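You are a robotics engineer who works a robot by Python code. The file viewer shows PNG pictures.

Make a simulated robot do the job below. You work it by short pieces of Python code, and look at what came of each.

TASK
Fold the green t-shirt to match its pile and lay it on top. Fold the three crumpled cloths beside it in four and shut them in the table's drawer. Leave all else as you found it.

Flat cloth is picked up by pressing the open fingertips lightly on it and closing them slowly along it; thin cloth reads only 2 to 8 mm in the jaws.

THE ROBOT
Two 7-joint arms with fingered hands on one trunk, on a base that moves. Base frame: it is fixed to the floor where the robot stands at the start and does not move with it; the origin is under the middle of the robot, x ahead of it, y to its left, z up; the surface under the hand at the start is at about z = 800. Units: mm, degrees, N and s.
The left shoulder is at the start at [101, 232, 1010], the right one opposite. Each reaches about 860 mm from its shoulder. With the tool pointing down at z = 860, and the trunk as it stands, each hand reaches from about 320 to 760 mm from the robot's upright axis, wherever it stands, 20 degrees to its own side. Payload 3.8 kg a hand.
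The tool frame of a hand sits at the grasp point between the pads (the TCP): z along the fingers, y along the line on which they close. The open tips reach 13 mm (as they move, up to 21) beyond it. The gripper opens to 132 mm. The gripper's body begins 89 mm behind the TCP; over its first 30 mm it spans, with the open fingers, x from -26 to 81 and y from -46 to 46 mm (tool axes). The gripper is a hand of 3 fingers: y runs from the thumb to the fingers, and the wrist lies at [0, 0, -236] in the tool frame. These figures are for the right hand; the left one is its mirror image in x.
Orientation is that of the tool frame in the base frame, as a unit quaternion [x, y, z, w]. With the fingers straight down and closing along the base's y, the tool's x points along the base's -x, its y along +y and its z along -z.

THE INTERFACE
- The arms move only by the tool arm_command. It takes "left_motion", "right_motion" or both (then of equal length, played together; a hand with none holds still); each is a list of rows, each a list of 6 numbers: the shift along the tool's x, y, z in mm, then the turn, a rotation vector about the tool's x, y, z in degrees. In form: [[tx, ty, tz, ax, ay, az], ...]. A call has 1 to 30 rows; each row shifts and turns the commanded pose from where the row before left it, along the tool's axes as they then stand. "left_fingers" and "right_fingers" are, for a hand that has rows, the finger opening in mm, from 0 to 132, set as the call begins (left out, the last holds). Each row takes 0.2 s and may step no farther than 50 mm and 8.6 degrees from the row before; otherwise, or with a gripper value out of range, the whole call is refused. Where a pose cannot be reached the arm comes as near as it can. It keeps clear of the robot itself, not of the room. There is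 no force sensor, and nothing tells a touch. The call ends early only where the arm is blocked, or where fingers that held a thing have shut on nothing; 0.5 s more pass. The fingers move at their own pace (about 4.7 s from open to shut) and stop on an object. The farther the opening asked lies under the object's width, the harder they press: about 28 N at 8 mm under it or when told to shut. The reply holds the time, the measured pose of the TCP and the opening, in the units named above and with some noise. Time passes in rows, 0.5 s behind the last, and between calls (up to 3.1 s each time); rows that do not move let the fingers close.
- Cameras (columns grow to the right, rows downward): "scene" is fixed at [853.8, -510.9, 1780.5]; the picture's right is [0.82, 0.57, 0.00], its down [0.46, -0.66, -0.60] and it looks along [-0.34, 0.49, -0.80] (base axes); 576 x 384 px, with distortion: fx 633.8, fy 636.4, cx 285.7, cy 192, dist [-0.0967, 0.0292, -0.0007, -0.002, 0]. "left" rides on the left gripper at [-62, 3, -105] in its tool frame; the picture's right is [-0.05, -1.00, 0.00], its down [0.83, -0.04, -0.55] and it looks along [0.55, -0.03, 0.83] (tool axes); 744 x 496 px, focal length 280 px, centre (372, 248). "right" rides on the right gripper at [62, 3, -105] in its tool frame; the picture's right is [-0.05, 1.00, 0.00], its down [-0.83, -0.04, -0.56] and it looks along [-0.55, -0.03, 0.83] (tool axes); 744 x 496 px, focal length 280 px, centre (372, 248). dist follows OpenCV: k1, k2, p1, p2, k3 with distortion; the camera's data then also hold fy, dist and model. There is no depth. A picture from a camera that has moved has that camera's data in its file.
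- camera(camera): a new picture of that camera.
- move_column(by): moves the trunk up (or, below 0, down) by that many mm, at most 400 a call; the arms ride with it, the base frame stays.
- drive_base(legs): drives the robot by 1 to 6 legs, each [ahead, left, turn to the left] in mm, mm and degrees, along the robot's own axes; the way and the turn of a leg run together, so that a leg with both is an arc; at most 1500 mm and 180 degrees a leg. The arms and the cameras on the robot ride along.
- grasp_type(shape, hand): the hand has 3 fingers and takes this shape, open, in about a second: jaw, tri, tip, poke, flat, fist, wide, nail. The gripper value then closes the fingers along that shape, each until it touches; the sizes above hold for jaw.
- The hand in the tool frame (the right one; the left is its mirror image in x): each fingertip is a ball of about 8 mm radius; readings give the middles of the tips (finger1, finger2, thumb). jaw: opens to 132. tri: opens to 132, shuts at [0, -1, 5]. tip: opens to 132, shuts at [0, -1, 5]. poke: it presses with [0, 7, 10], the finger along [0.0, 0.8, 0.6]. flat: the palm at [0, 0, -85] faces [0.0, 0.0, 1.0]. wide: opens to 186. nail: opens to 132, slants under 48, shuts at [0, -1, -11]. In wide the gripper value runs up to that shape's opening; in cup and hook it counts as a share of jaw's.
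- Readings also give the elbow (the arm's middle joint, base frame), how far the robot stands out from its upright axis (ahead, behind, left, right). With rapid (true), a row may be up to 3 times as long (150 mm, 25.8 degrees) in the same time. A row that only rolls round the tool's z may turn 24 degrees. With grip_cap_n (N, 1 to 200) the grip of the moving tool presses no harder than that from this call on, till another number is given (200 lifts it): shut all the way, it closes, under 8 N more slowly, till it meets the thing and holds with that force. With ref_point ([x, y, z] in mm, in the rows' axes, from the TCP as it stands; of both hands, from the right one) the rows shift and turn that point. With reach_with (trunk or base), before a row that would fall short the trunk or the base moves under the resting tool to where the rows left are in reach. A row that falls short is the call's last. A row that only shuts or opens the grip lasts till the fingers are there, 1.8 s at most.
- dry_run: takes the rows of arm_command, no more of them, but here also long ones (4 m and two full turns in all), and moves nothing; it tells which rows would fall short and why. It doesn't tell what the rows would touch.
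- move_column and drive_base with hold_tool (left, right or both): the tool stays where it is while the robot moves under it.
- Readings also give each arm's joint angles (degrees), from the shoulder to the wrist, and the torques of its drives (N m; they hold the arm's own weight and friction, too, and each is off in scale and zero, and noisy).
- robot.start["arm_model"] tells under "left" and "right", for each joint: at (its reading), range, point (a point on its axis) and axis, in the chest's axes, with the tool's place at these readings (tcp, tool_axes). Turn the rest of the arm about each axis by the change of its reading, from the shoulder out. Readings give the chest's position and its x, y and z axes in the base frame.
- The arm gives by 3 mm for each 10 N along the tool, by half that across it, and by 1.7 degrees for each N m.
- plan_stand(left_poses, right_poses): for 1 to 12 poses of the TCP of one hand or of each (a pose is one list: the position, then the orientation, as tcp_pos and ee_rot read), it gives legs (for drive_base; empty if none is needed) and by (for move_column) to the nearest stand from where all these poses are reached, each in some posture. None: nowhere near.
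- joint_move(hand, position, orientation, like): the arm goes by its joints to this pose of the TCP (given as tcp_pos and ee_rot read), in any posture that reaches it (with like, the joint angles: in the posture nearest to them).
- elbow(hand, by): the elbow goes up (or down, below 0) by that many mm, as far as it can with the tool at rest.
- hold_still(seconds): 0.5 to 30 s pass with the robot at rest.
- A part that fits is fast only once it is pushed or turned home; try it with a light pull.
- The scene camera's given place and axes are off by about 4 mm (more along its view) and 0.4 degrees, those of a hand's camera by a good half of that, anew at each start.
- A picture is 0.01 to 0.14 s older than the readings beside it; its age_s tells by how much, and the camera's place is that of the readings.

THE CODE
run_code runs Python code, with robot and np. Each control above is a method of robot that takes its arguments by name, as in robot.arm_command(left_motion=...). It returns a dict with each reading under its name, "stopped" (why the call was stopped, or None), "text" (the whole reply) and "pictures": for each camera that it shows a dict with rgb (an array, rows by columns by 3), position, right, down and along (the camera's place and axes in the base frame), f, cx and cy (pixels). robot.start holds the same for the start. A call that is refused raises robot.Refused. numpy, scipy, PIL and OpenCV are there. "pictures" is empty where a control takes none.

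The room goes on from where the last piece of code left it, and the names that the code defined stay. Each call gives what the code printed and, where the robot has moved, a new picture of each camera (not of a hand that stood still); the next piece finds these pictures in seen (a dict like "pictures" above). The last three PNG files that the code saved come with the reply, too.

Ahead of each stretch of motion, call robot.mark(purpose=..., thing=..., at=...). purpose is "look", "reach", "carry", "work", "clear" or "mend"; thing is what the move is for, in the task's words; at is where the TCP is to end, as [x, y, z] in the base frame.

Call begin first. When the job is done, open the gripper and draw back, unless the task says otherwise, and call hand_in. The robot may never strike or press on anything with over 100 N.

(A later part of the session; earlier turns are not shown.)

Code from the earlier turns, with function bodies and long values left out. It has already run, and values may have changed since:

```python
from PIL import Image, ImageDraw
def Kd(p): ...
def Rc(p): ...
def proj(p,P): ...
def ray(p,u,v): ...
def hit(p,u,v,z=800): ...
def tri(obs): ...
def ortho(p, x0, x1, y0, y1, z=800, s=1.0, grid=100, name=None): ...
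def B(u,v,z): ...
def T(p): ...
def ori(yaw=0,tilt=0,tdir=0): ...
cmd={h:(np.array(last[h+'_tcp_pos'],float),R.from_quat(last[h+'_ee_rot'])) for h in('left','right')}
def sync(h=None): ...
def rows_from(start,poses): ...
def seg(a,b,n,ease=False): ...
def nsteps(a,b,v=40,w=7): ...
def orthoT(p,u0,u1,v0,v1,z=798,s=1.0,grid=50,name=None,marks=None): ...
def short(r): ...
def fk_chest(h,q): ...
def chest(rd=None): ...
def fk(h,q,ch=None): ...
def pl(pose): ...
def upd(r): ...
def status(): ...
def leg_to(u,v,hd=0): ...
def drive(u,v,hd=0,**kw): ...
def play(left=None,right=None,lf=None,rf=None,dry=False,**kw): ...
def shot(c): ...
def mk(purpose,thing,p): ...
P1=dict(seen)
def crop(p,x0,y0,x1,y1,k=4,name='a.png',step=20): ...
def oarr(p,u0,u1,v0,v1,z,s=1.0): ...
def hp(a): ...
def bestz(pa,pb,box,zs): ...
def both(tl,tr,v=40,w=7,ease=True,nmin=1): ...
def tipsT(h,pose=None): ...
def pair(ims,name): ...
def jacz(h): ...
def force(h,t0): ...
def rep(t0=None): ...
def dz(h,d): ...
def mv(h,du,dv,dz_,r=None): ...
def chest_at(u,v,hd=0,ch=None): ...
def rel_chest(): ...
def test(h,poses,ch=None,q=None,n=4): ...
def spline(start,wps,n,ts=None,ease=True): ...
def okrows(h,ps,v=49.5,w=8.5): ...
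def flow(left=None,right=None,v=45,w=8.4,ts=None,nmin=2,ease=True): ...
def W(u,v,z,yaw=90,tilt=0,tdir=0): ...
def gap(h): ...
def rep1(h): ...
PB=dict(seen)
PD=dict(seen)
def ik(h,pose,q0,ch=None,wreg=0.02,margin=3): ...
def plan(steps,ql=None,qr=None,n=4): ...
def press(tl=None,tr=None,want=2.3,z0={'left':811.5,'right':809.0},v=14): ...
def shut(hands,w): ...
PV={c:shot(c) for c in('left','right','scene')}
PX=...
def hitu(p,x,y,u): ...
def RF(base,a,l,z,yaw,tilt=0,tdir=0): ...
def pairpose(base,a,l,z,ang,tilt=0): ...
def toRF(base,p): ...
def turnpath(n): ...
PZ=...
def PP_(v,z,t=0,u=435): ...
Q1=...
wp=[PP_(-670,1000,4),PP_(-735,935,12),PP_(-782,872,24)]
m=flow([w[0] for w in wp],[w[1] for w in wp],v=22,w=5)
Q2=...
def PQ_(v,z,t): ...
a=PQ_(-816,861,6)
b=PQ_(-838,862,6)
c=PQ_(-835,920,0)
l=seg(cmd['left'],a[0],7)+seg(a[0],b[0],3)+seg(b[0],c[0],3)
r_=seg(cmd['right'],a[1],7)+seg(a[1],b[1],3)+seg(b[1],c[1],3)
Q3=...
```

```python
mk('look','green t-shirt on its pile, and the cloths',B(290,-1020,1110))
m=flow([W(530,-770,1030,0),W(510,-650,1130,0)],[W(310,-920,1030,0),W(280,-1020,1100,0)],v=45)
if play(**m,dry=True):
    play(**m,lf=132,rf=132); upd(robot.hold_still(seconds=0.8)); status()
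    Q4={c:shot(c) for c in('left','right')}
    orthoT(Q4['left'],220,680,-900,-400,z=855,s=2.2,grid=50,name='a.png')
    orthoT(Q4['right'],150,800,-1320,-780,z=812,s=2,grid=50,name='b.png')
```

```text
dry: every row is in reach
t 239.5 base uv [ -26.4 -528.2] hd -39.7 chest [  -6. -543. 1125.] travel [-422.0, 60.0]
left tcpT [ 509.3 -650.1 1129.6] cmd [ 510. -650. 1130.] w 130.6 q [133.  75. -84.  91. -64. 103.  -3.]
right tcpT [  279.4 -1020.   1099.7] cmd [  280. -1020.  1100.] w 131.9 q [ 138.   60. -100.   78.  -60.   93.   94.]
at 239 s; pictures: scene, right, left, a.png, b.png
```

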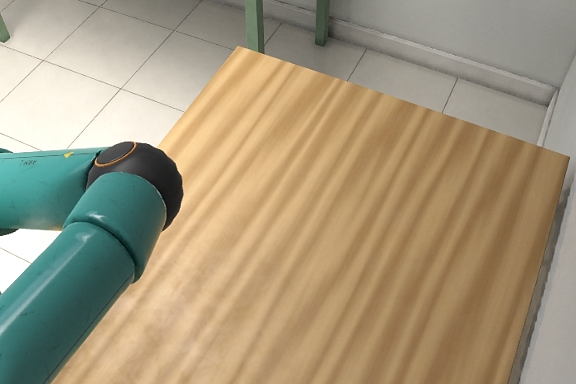

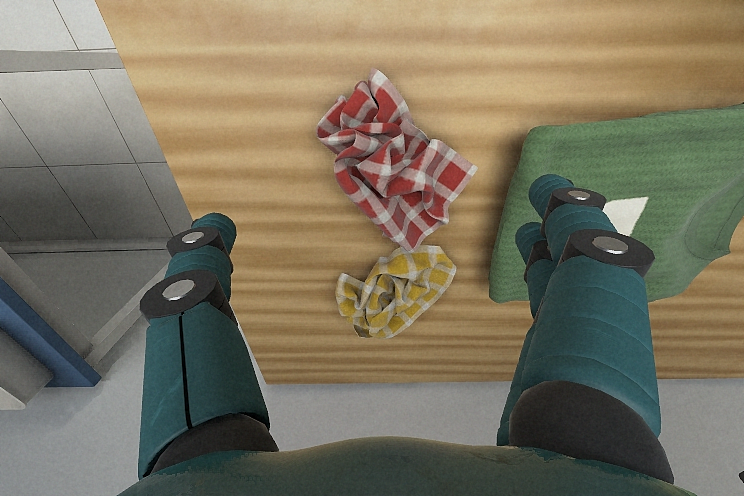

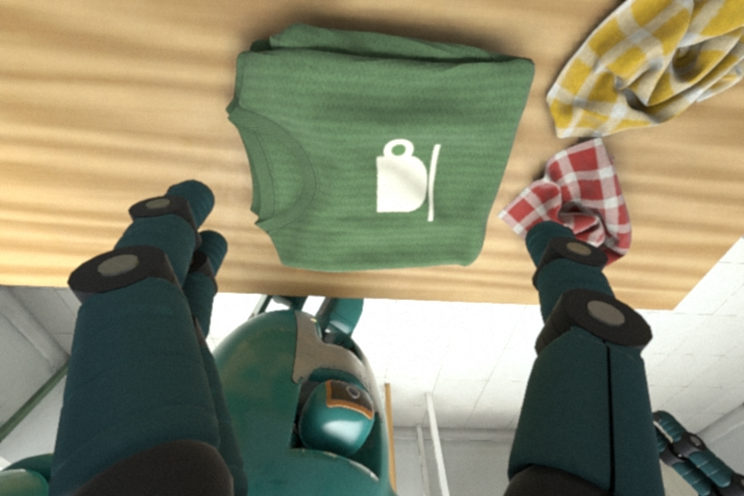

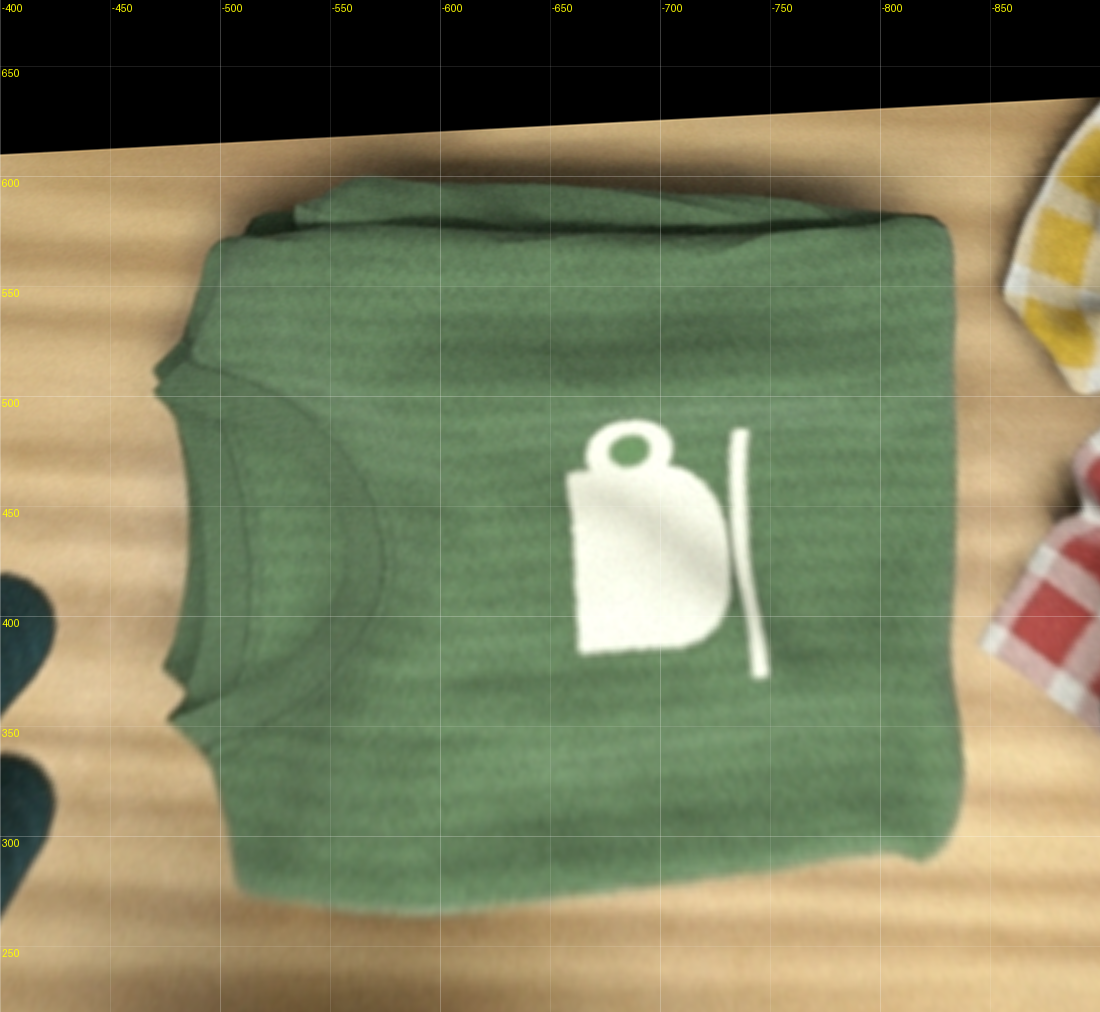

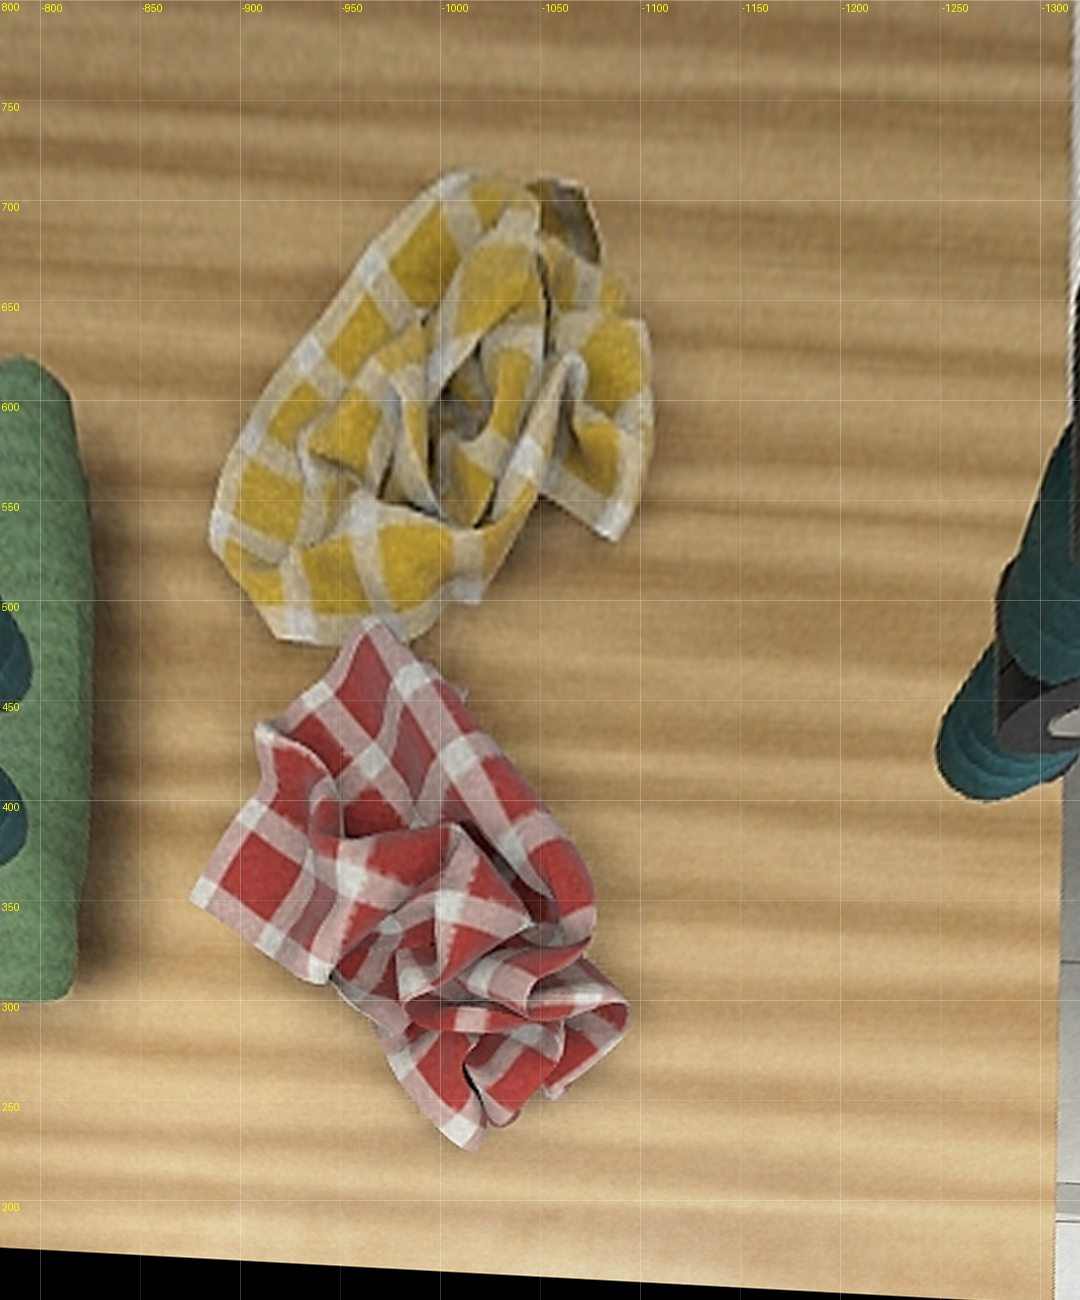

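```python
crop(Q3['right'],0,0,350,330,4,'a.png')
crop(Q1['right'],0,40,230,360,4,'b.png')
crop(Q4['right'],300,50,490,350,5,'c.png')
```

```text
at 239 s; pictures: a.png, b.png, c.png
```

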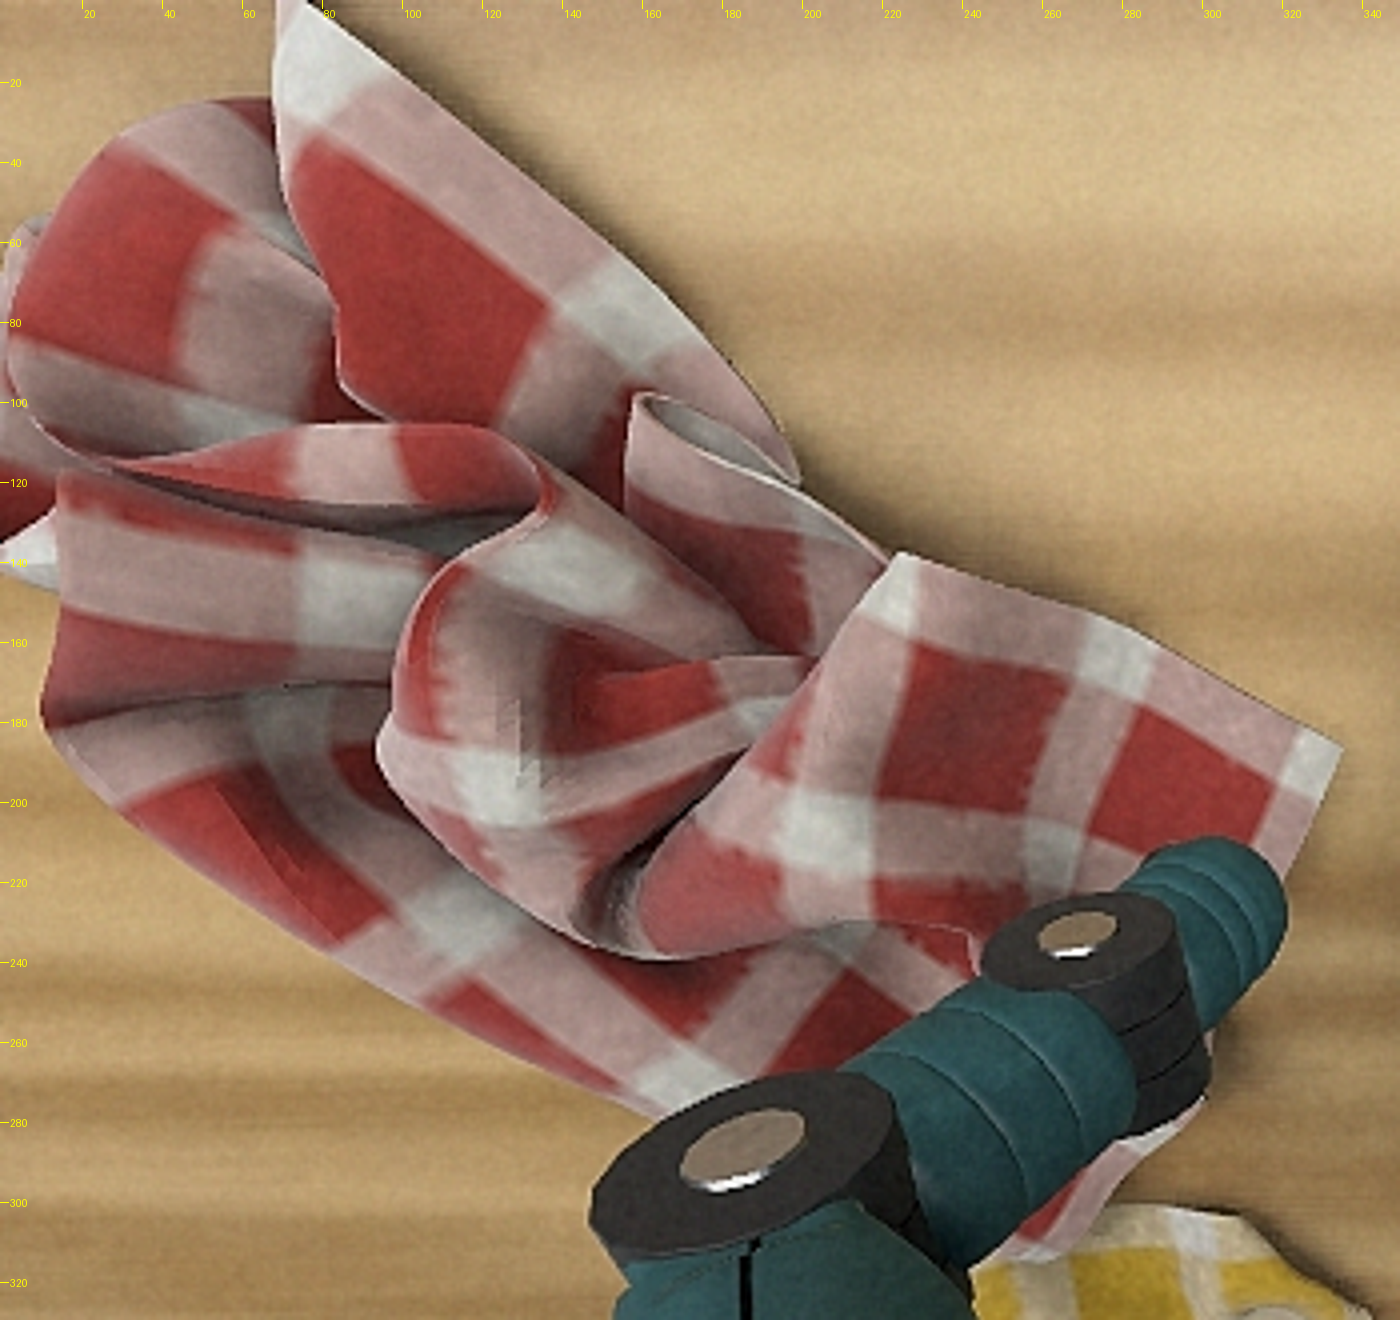

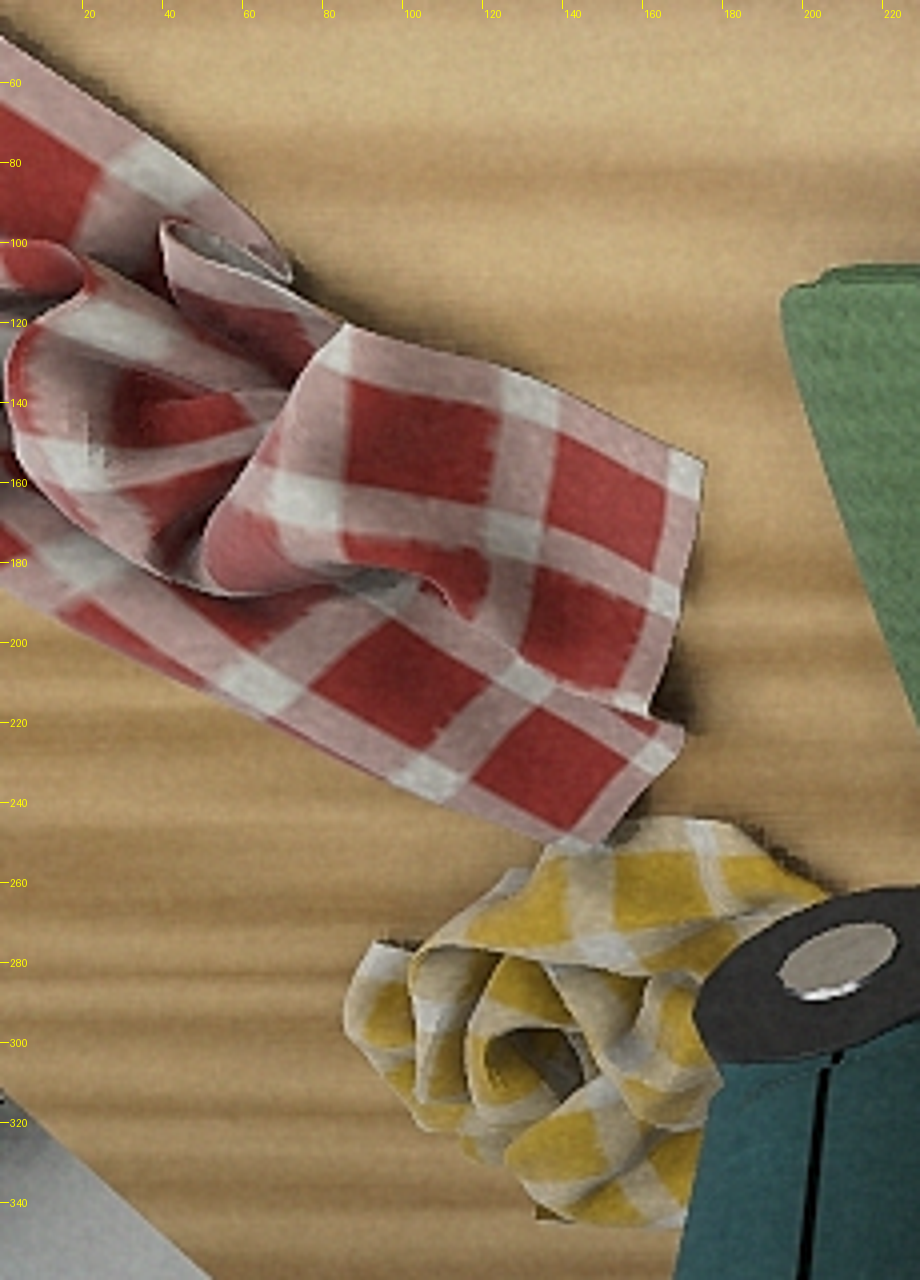

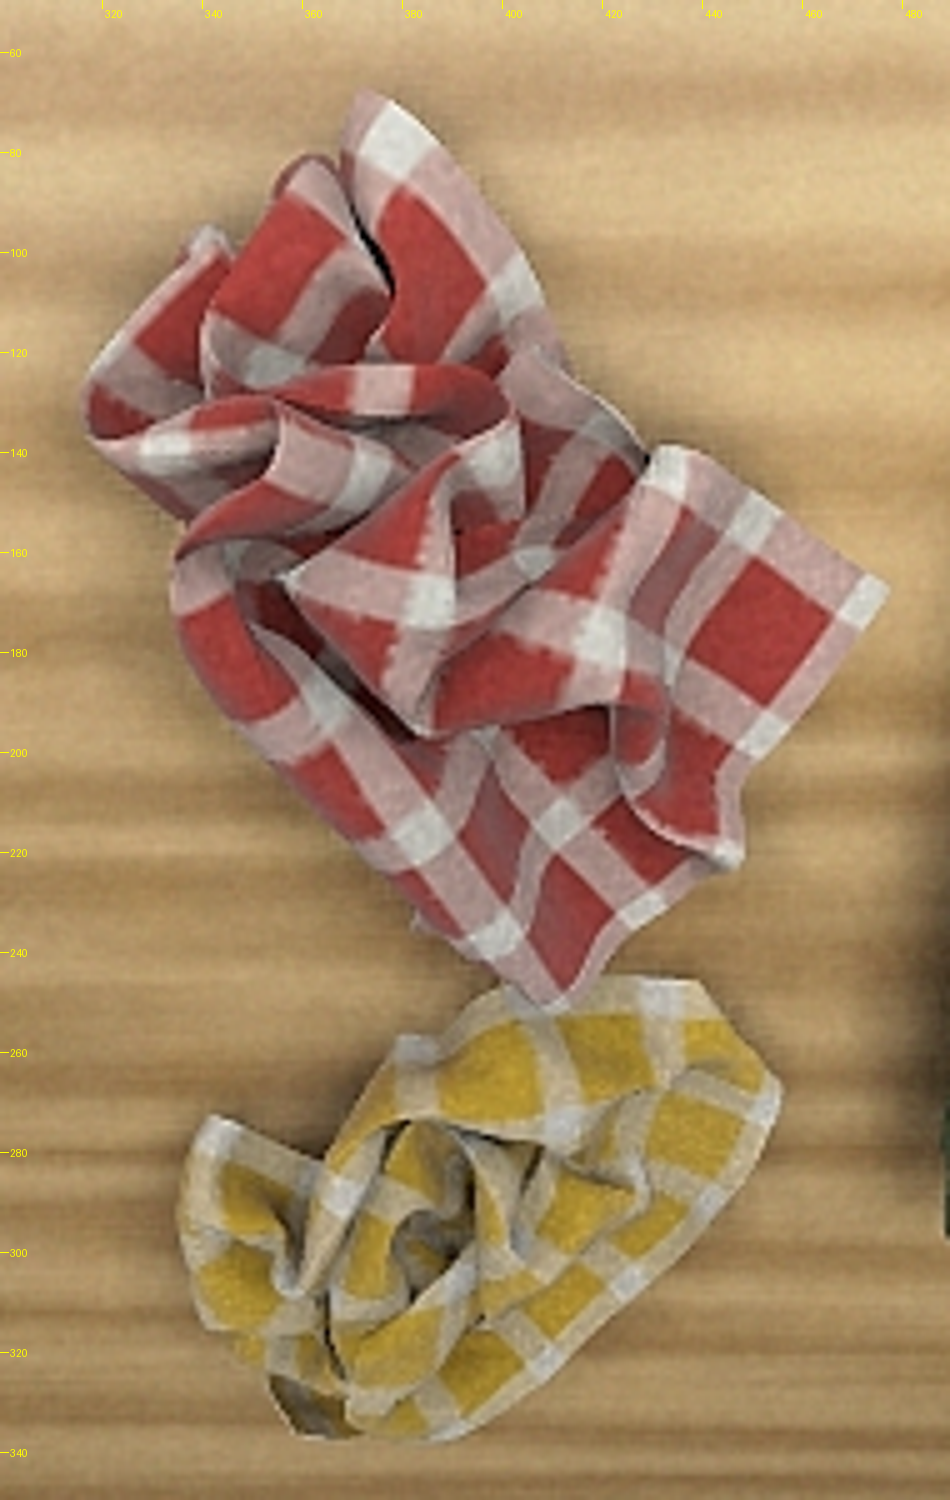

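```python
import glob
fs=sorted(glob.glob('pics/*')); print(len(fs),fs[:6],fs[-6:])
pair([crop(PV['right'],0,370,190,496,4,None),crop(PX['right'],0,370,190,496,4,None)],'a.png')
pair([crop(PD['left'],340,380,480,496,6,None),crop(PB['left'],250,330,400,496,5,None)],'b.png')
pair([crop(P1['left'],0,350,110,496,6,None),crop(Q2['left'],0,290,130,440,6,None)],'c.png')
```

```text
598 ['pics/000_left.json', 'pics/000_left.png', 'pics/000_right.json', 'pics/000_right.png', 'pics/000_scene.json', 'pics/000_scene.png'] ['pics/310_left.json', 'pics/310_left.png', 'pics/310_right.json', 'pics/310_right.png', 'pics/310_scene.json', 'pics/310_scene.png']
at 239 s; pictures: a.png, b.png, c.png
```

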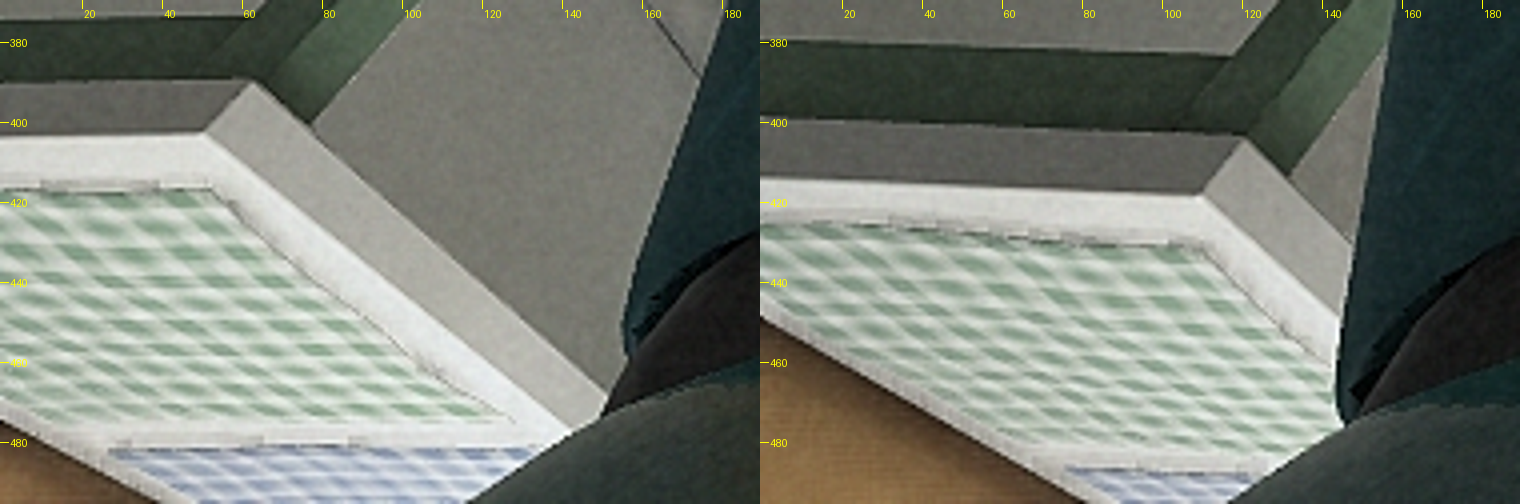

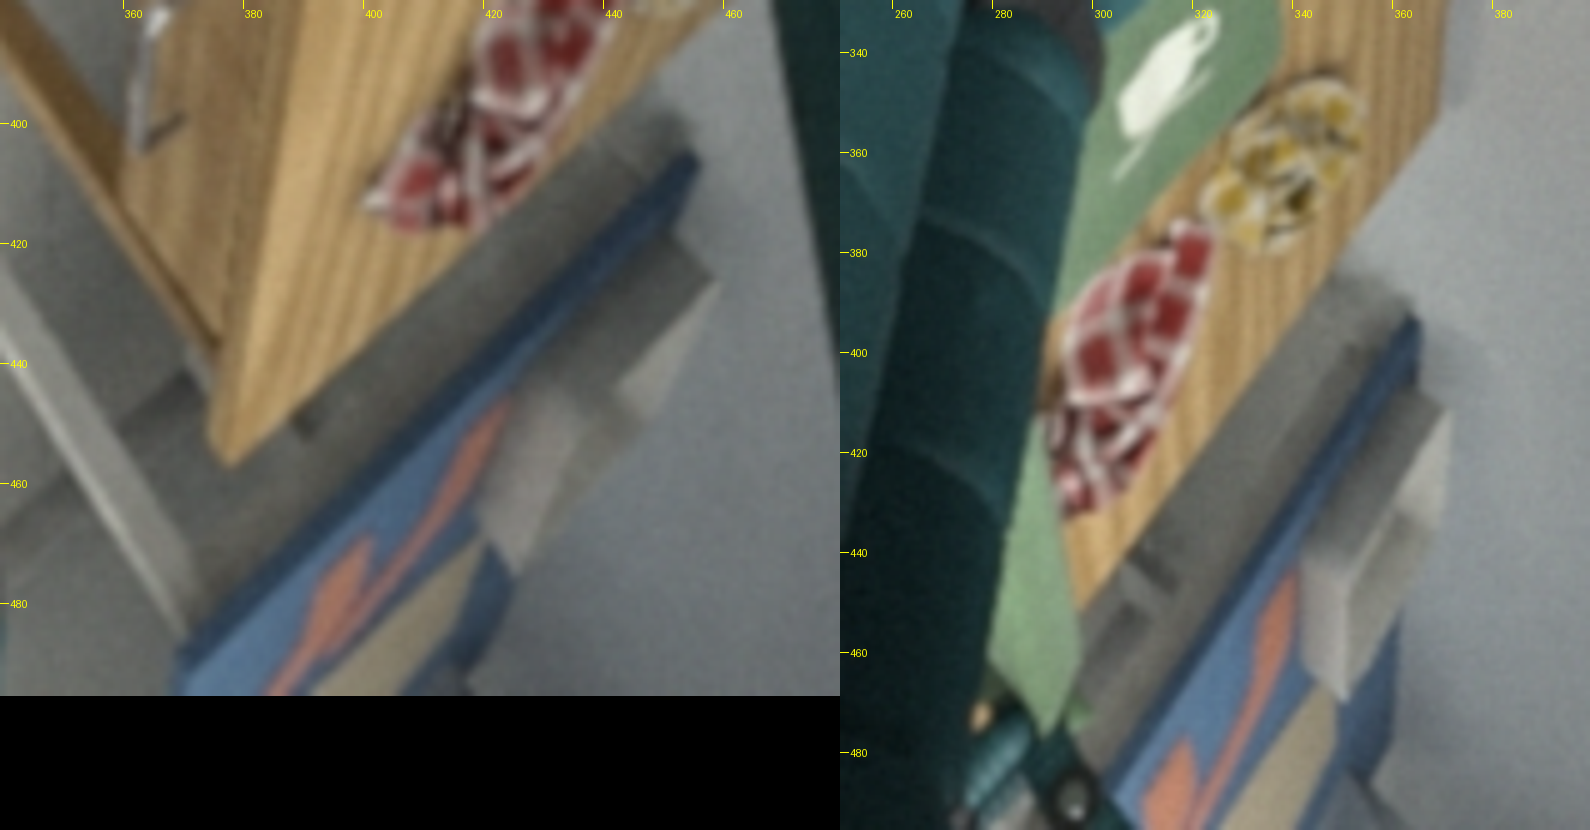

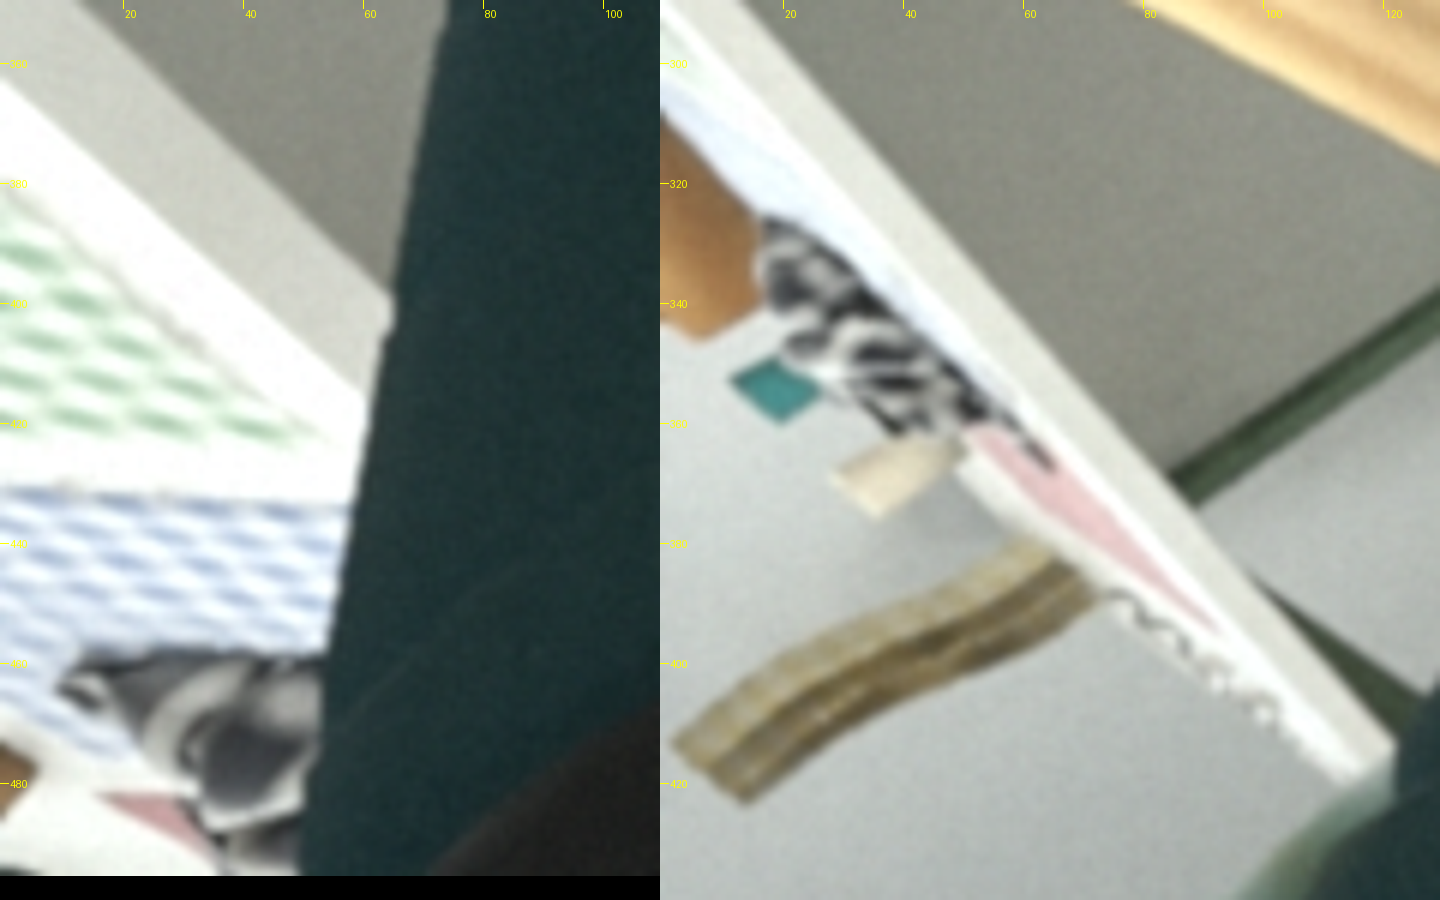

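```python
status()
```

```text
t 239.5 base uv [ -26.4 -528.2] hd -39.7 chest [  -6. -543. 1125.] travel [-422.0, 60.0]
left tcpT [ 509.3 -650.1 1129.6] cmd [ 510. -650. 1130.] w 130.6 q [133.  75. -84.  91. -64. 103.  -3.]
right tcpT [  279.4 -1020.   1099.7] cmd [  280. -1020.  1100.] w 131.9 q [ 138.   60. -100.   78.  -60.   93.   94.]
at 239 s; pictures: none, as the robot has not moved
```

```python
S={c:shot(c) for c in ['left','right','scene']}
for c in S: Image.fromarray(S[c]['rgb']).resize((S[c]['rgb'].shape[1]*2,S[c]['rgb'].shape[0]*2),Image.BICUBIC).save(f'n_{c}.png')
```

```text
at 239 s; pictures: n_left.png, n_right.png, n_scene.png
```

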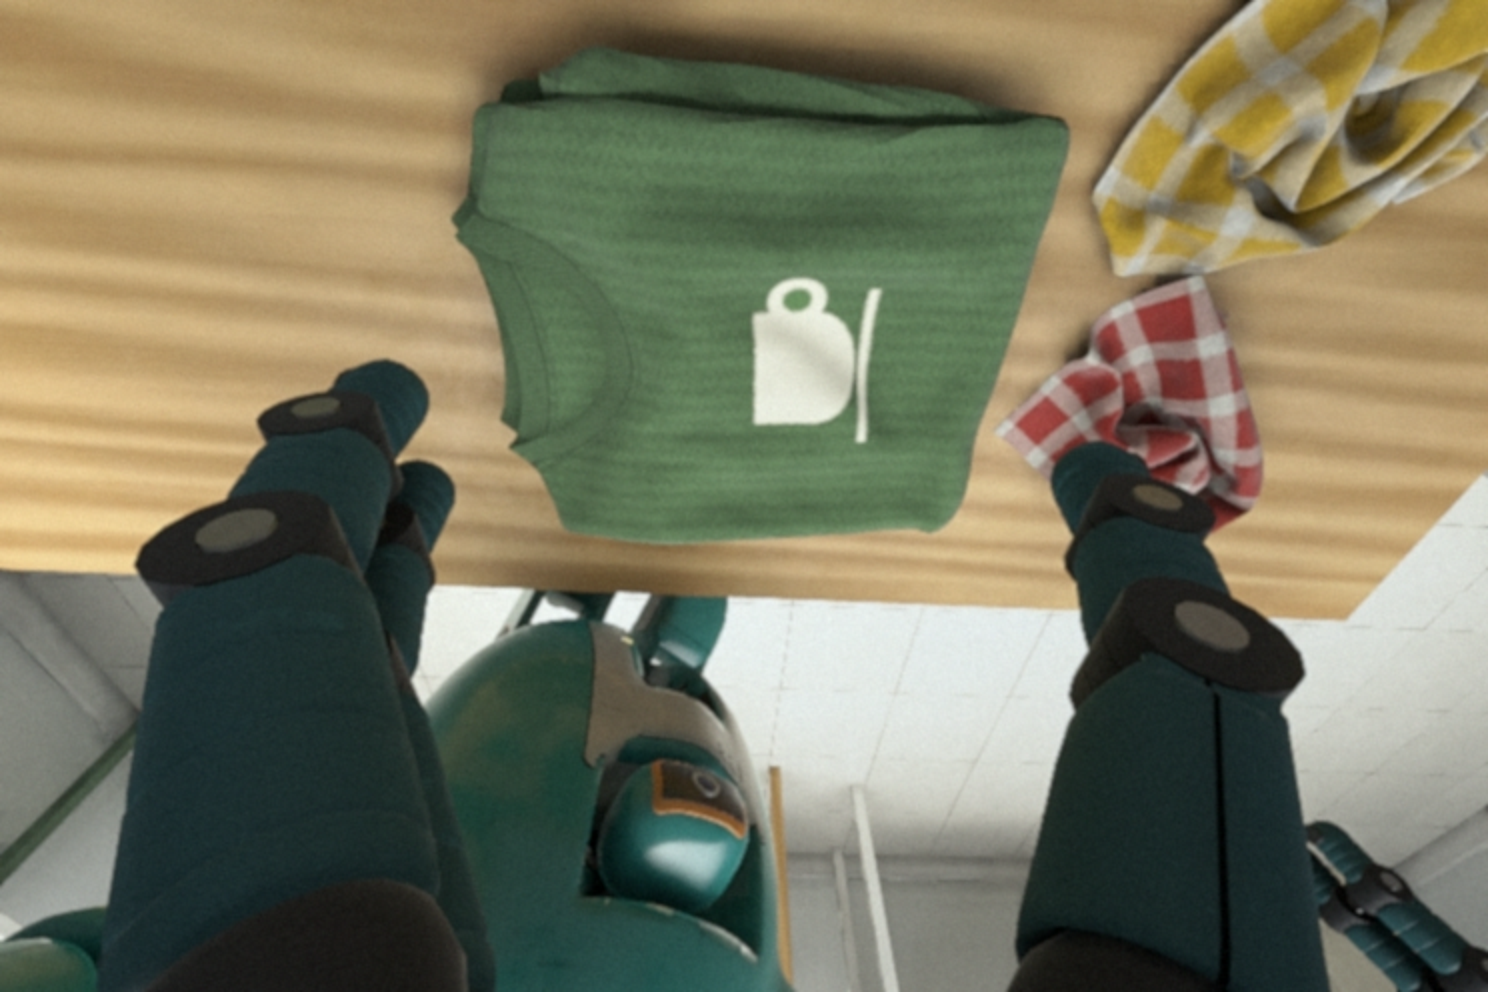

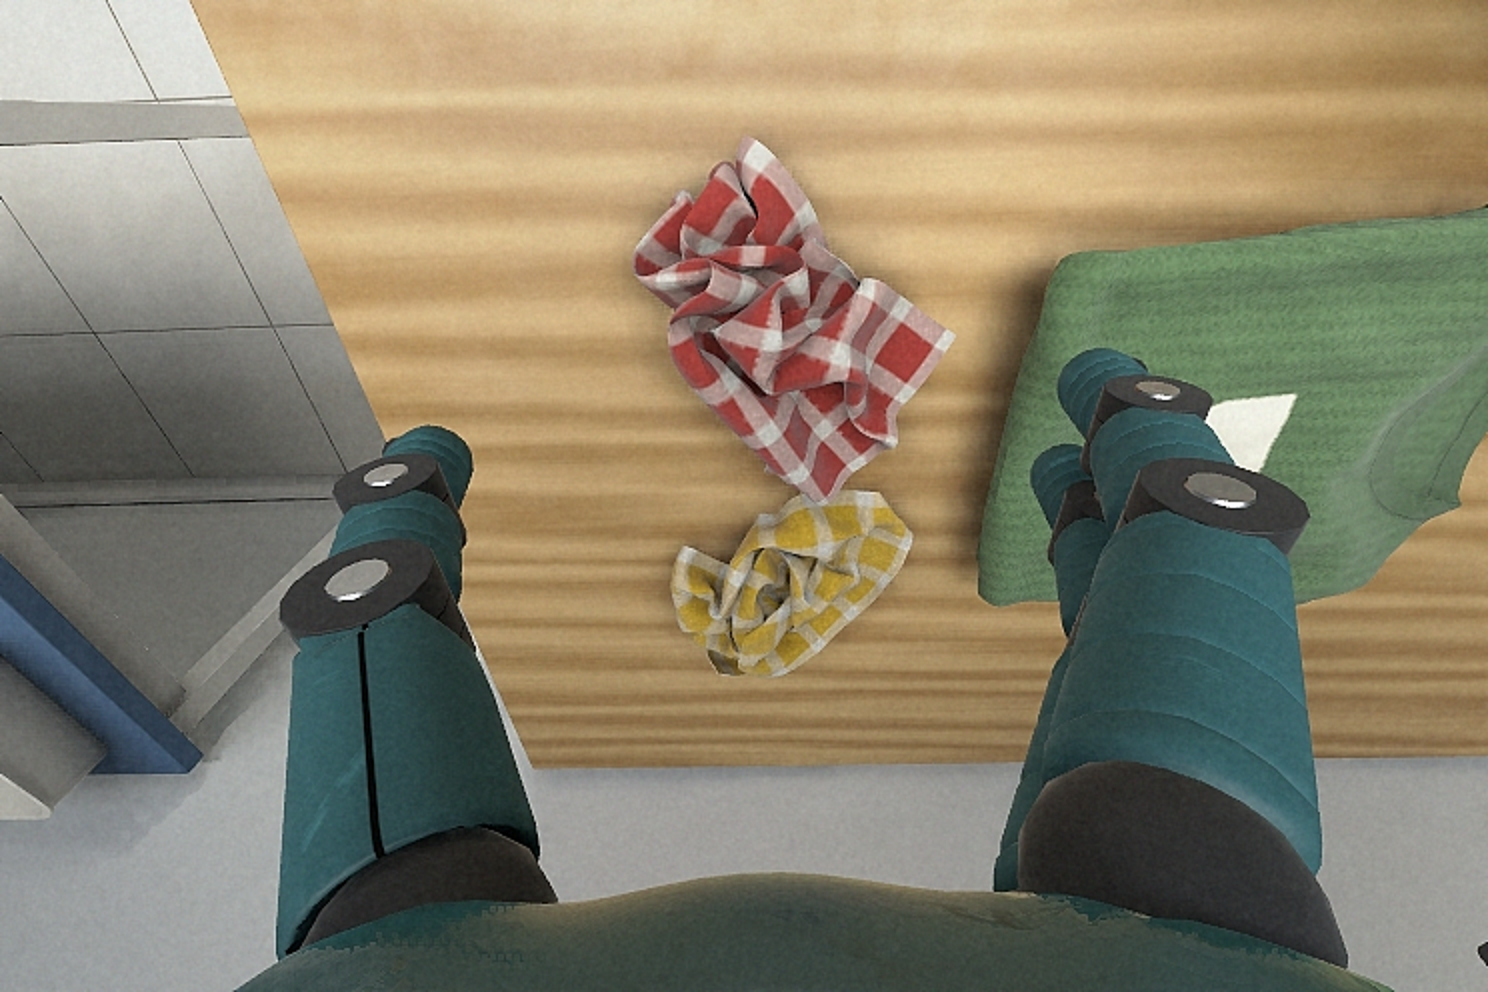

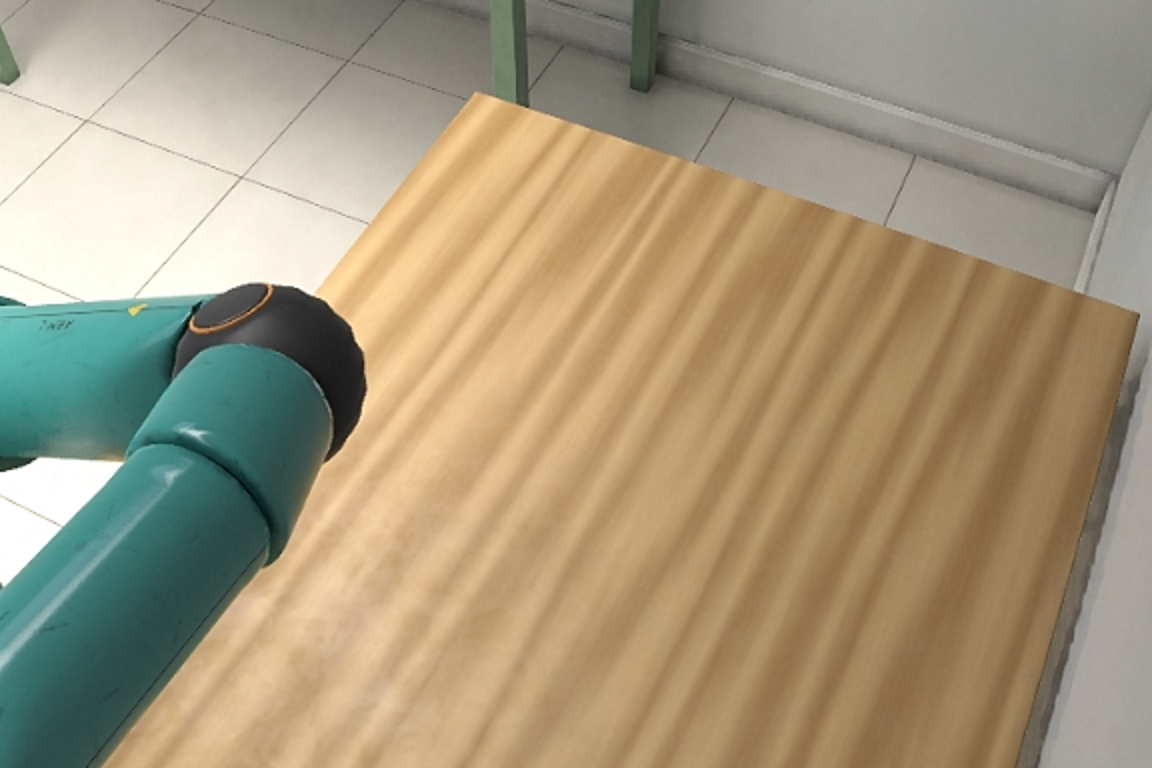

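```python
im=crop(S['right'],300,55,500,265,k=6,name='a.png')
im=crop(S['right'],320,230,470,350,k=8,name='b.png')
im=crop(S['left'],490,0,744,280,k=4,name='c.png')
import os; print(sorted(os.listdir('pics'))[-12:], len(os.listdir('pics')))
```

```text
['310_left.json', '310_left.png', '310_right.json', '310_right.png', '310_scene.json', '310_scene.png', '311_left.json', '311_left.png', '312_right.json', '312_right.png', '313_scene.json', '313_scene.png'] 604
at 239 s; pictures: a.png, b.png, c.png
```

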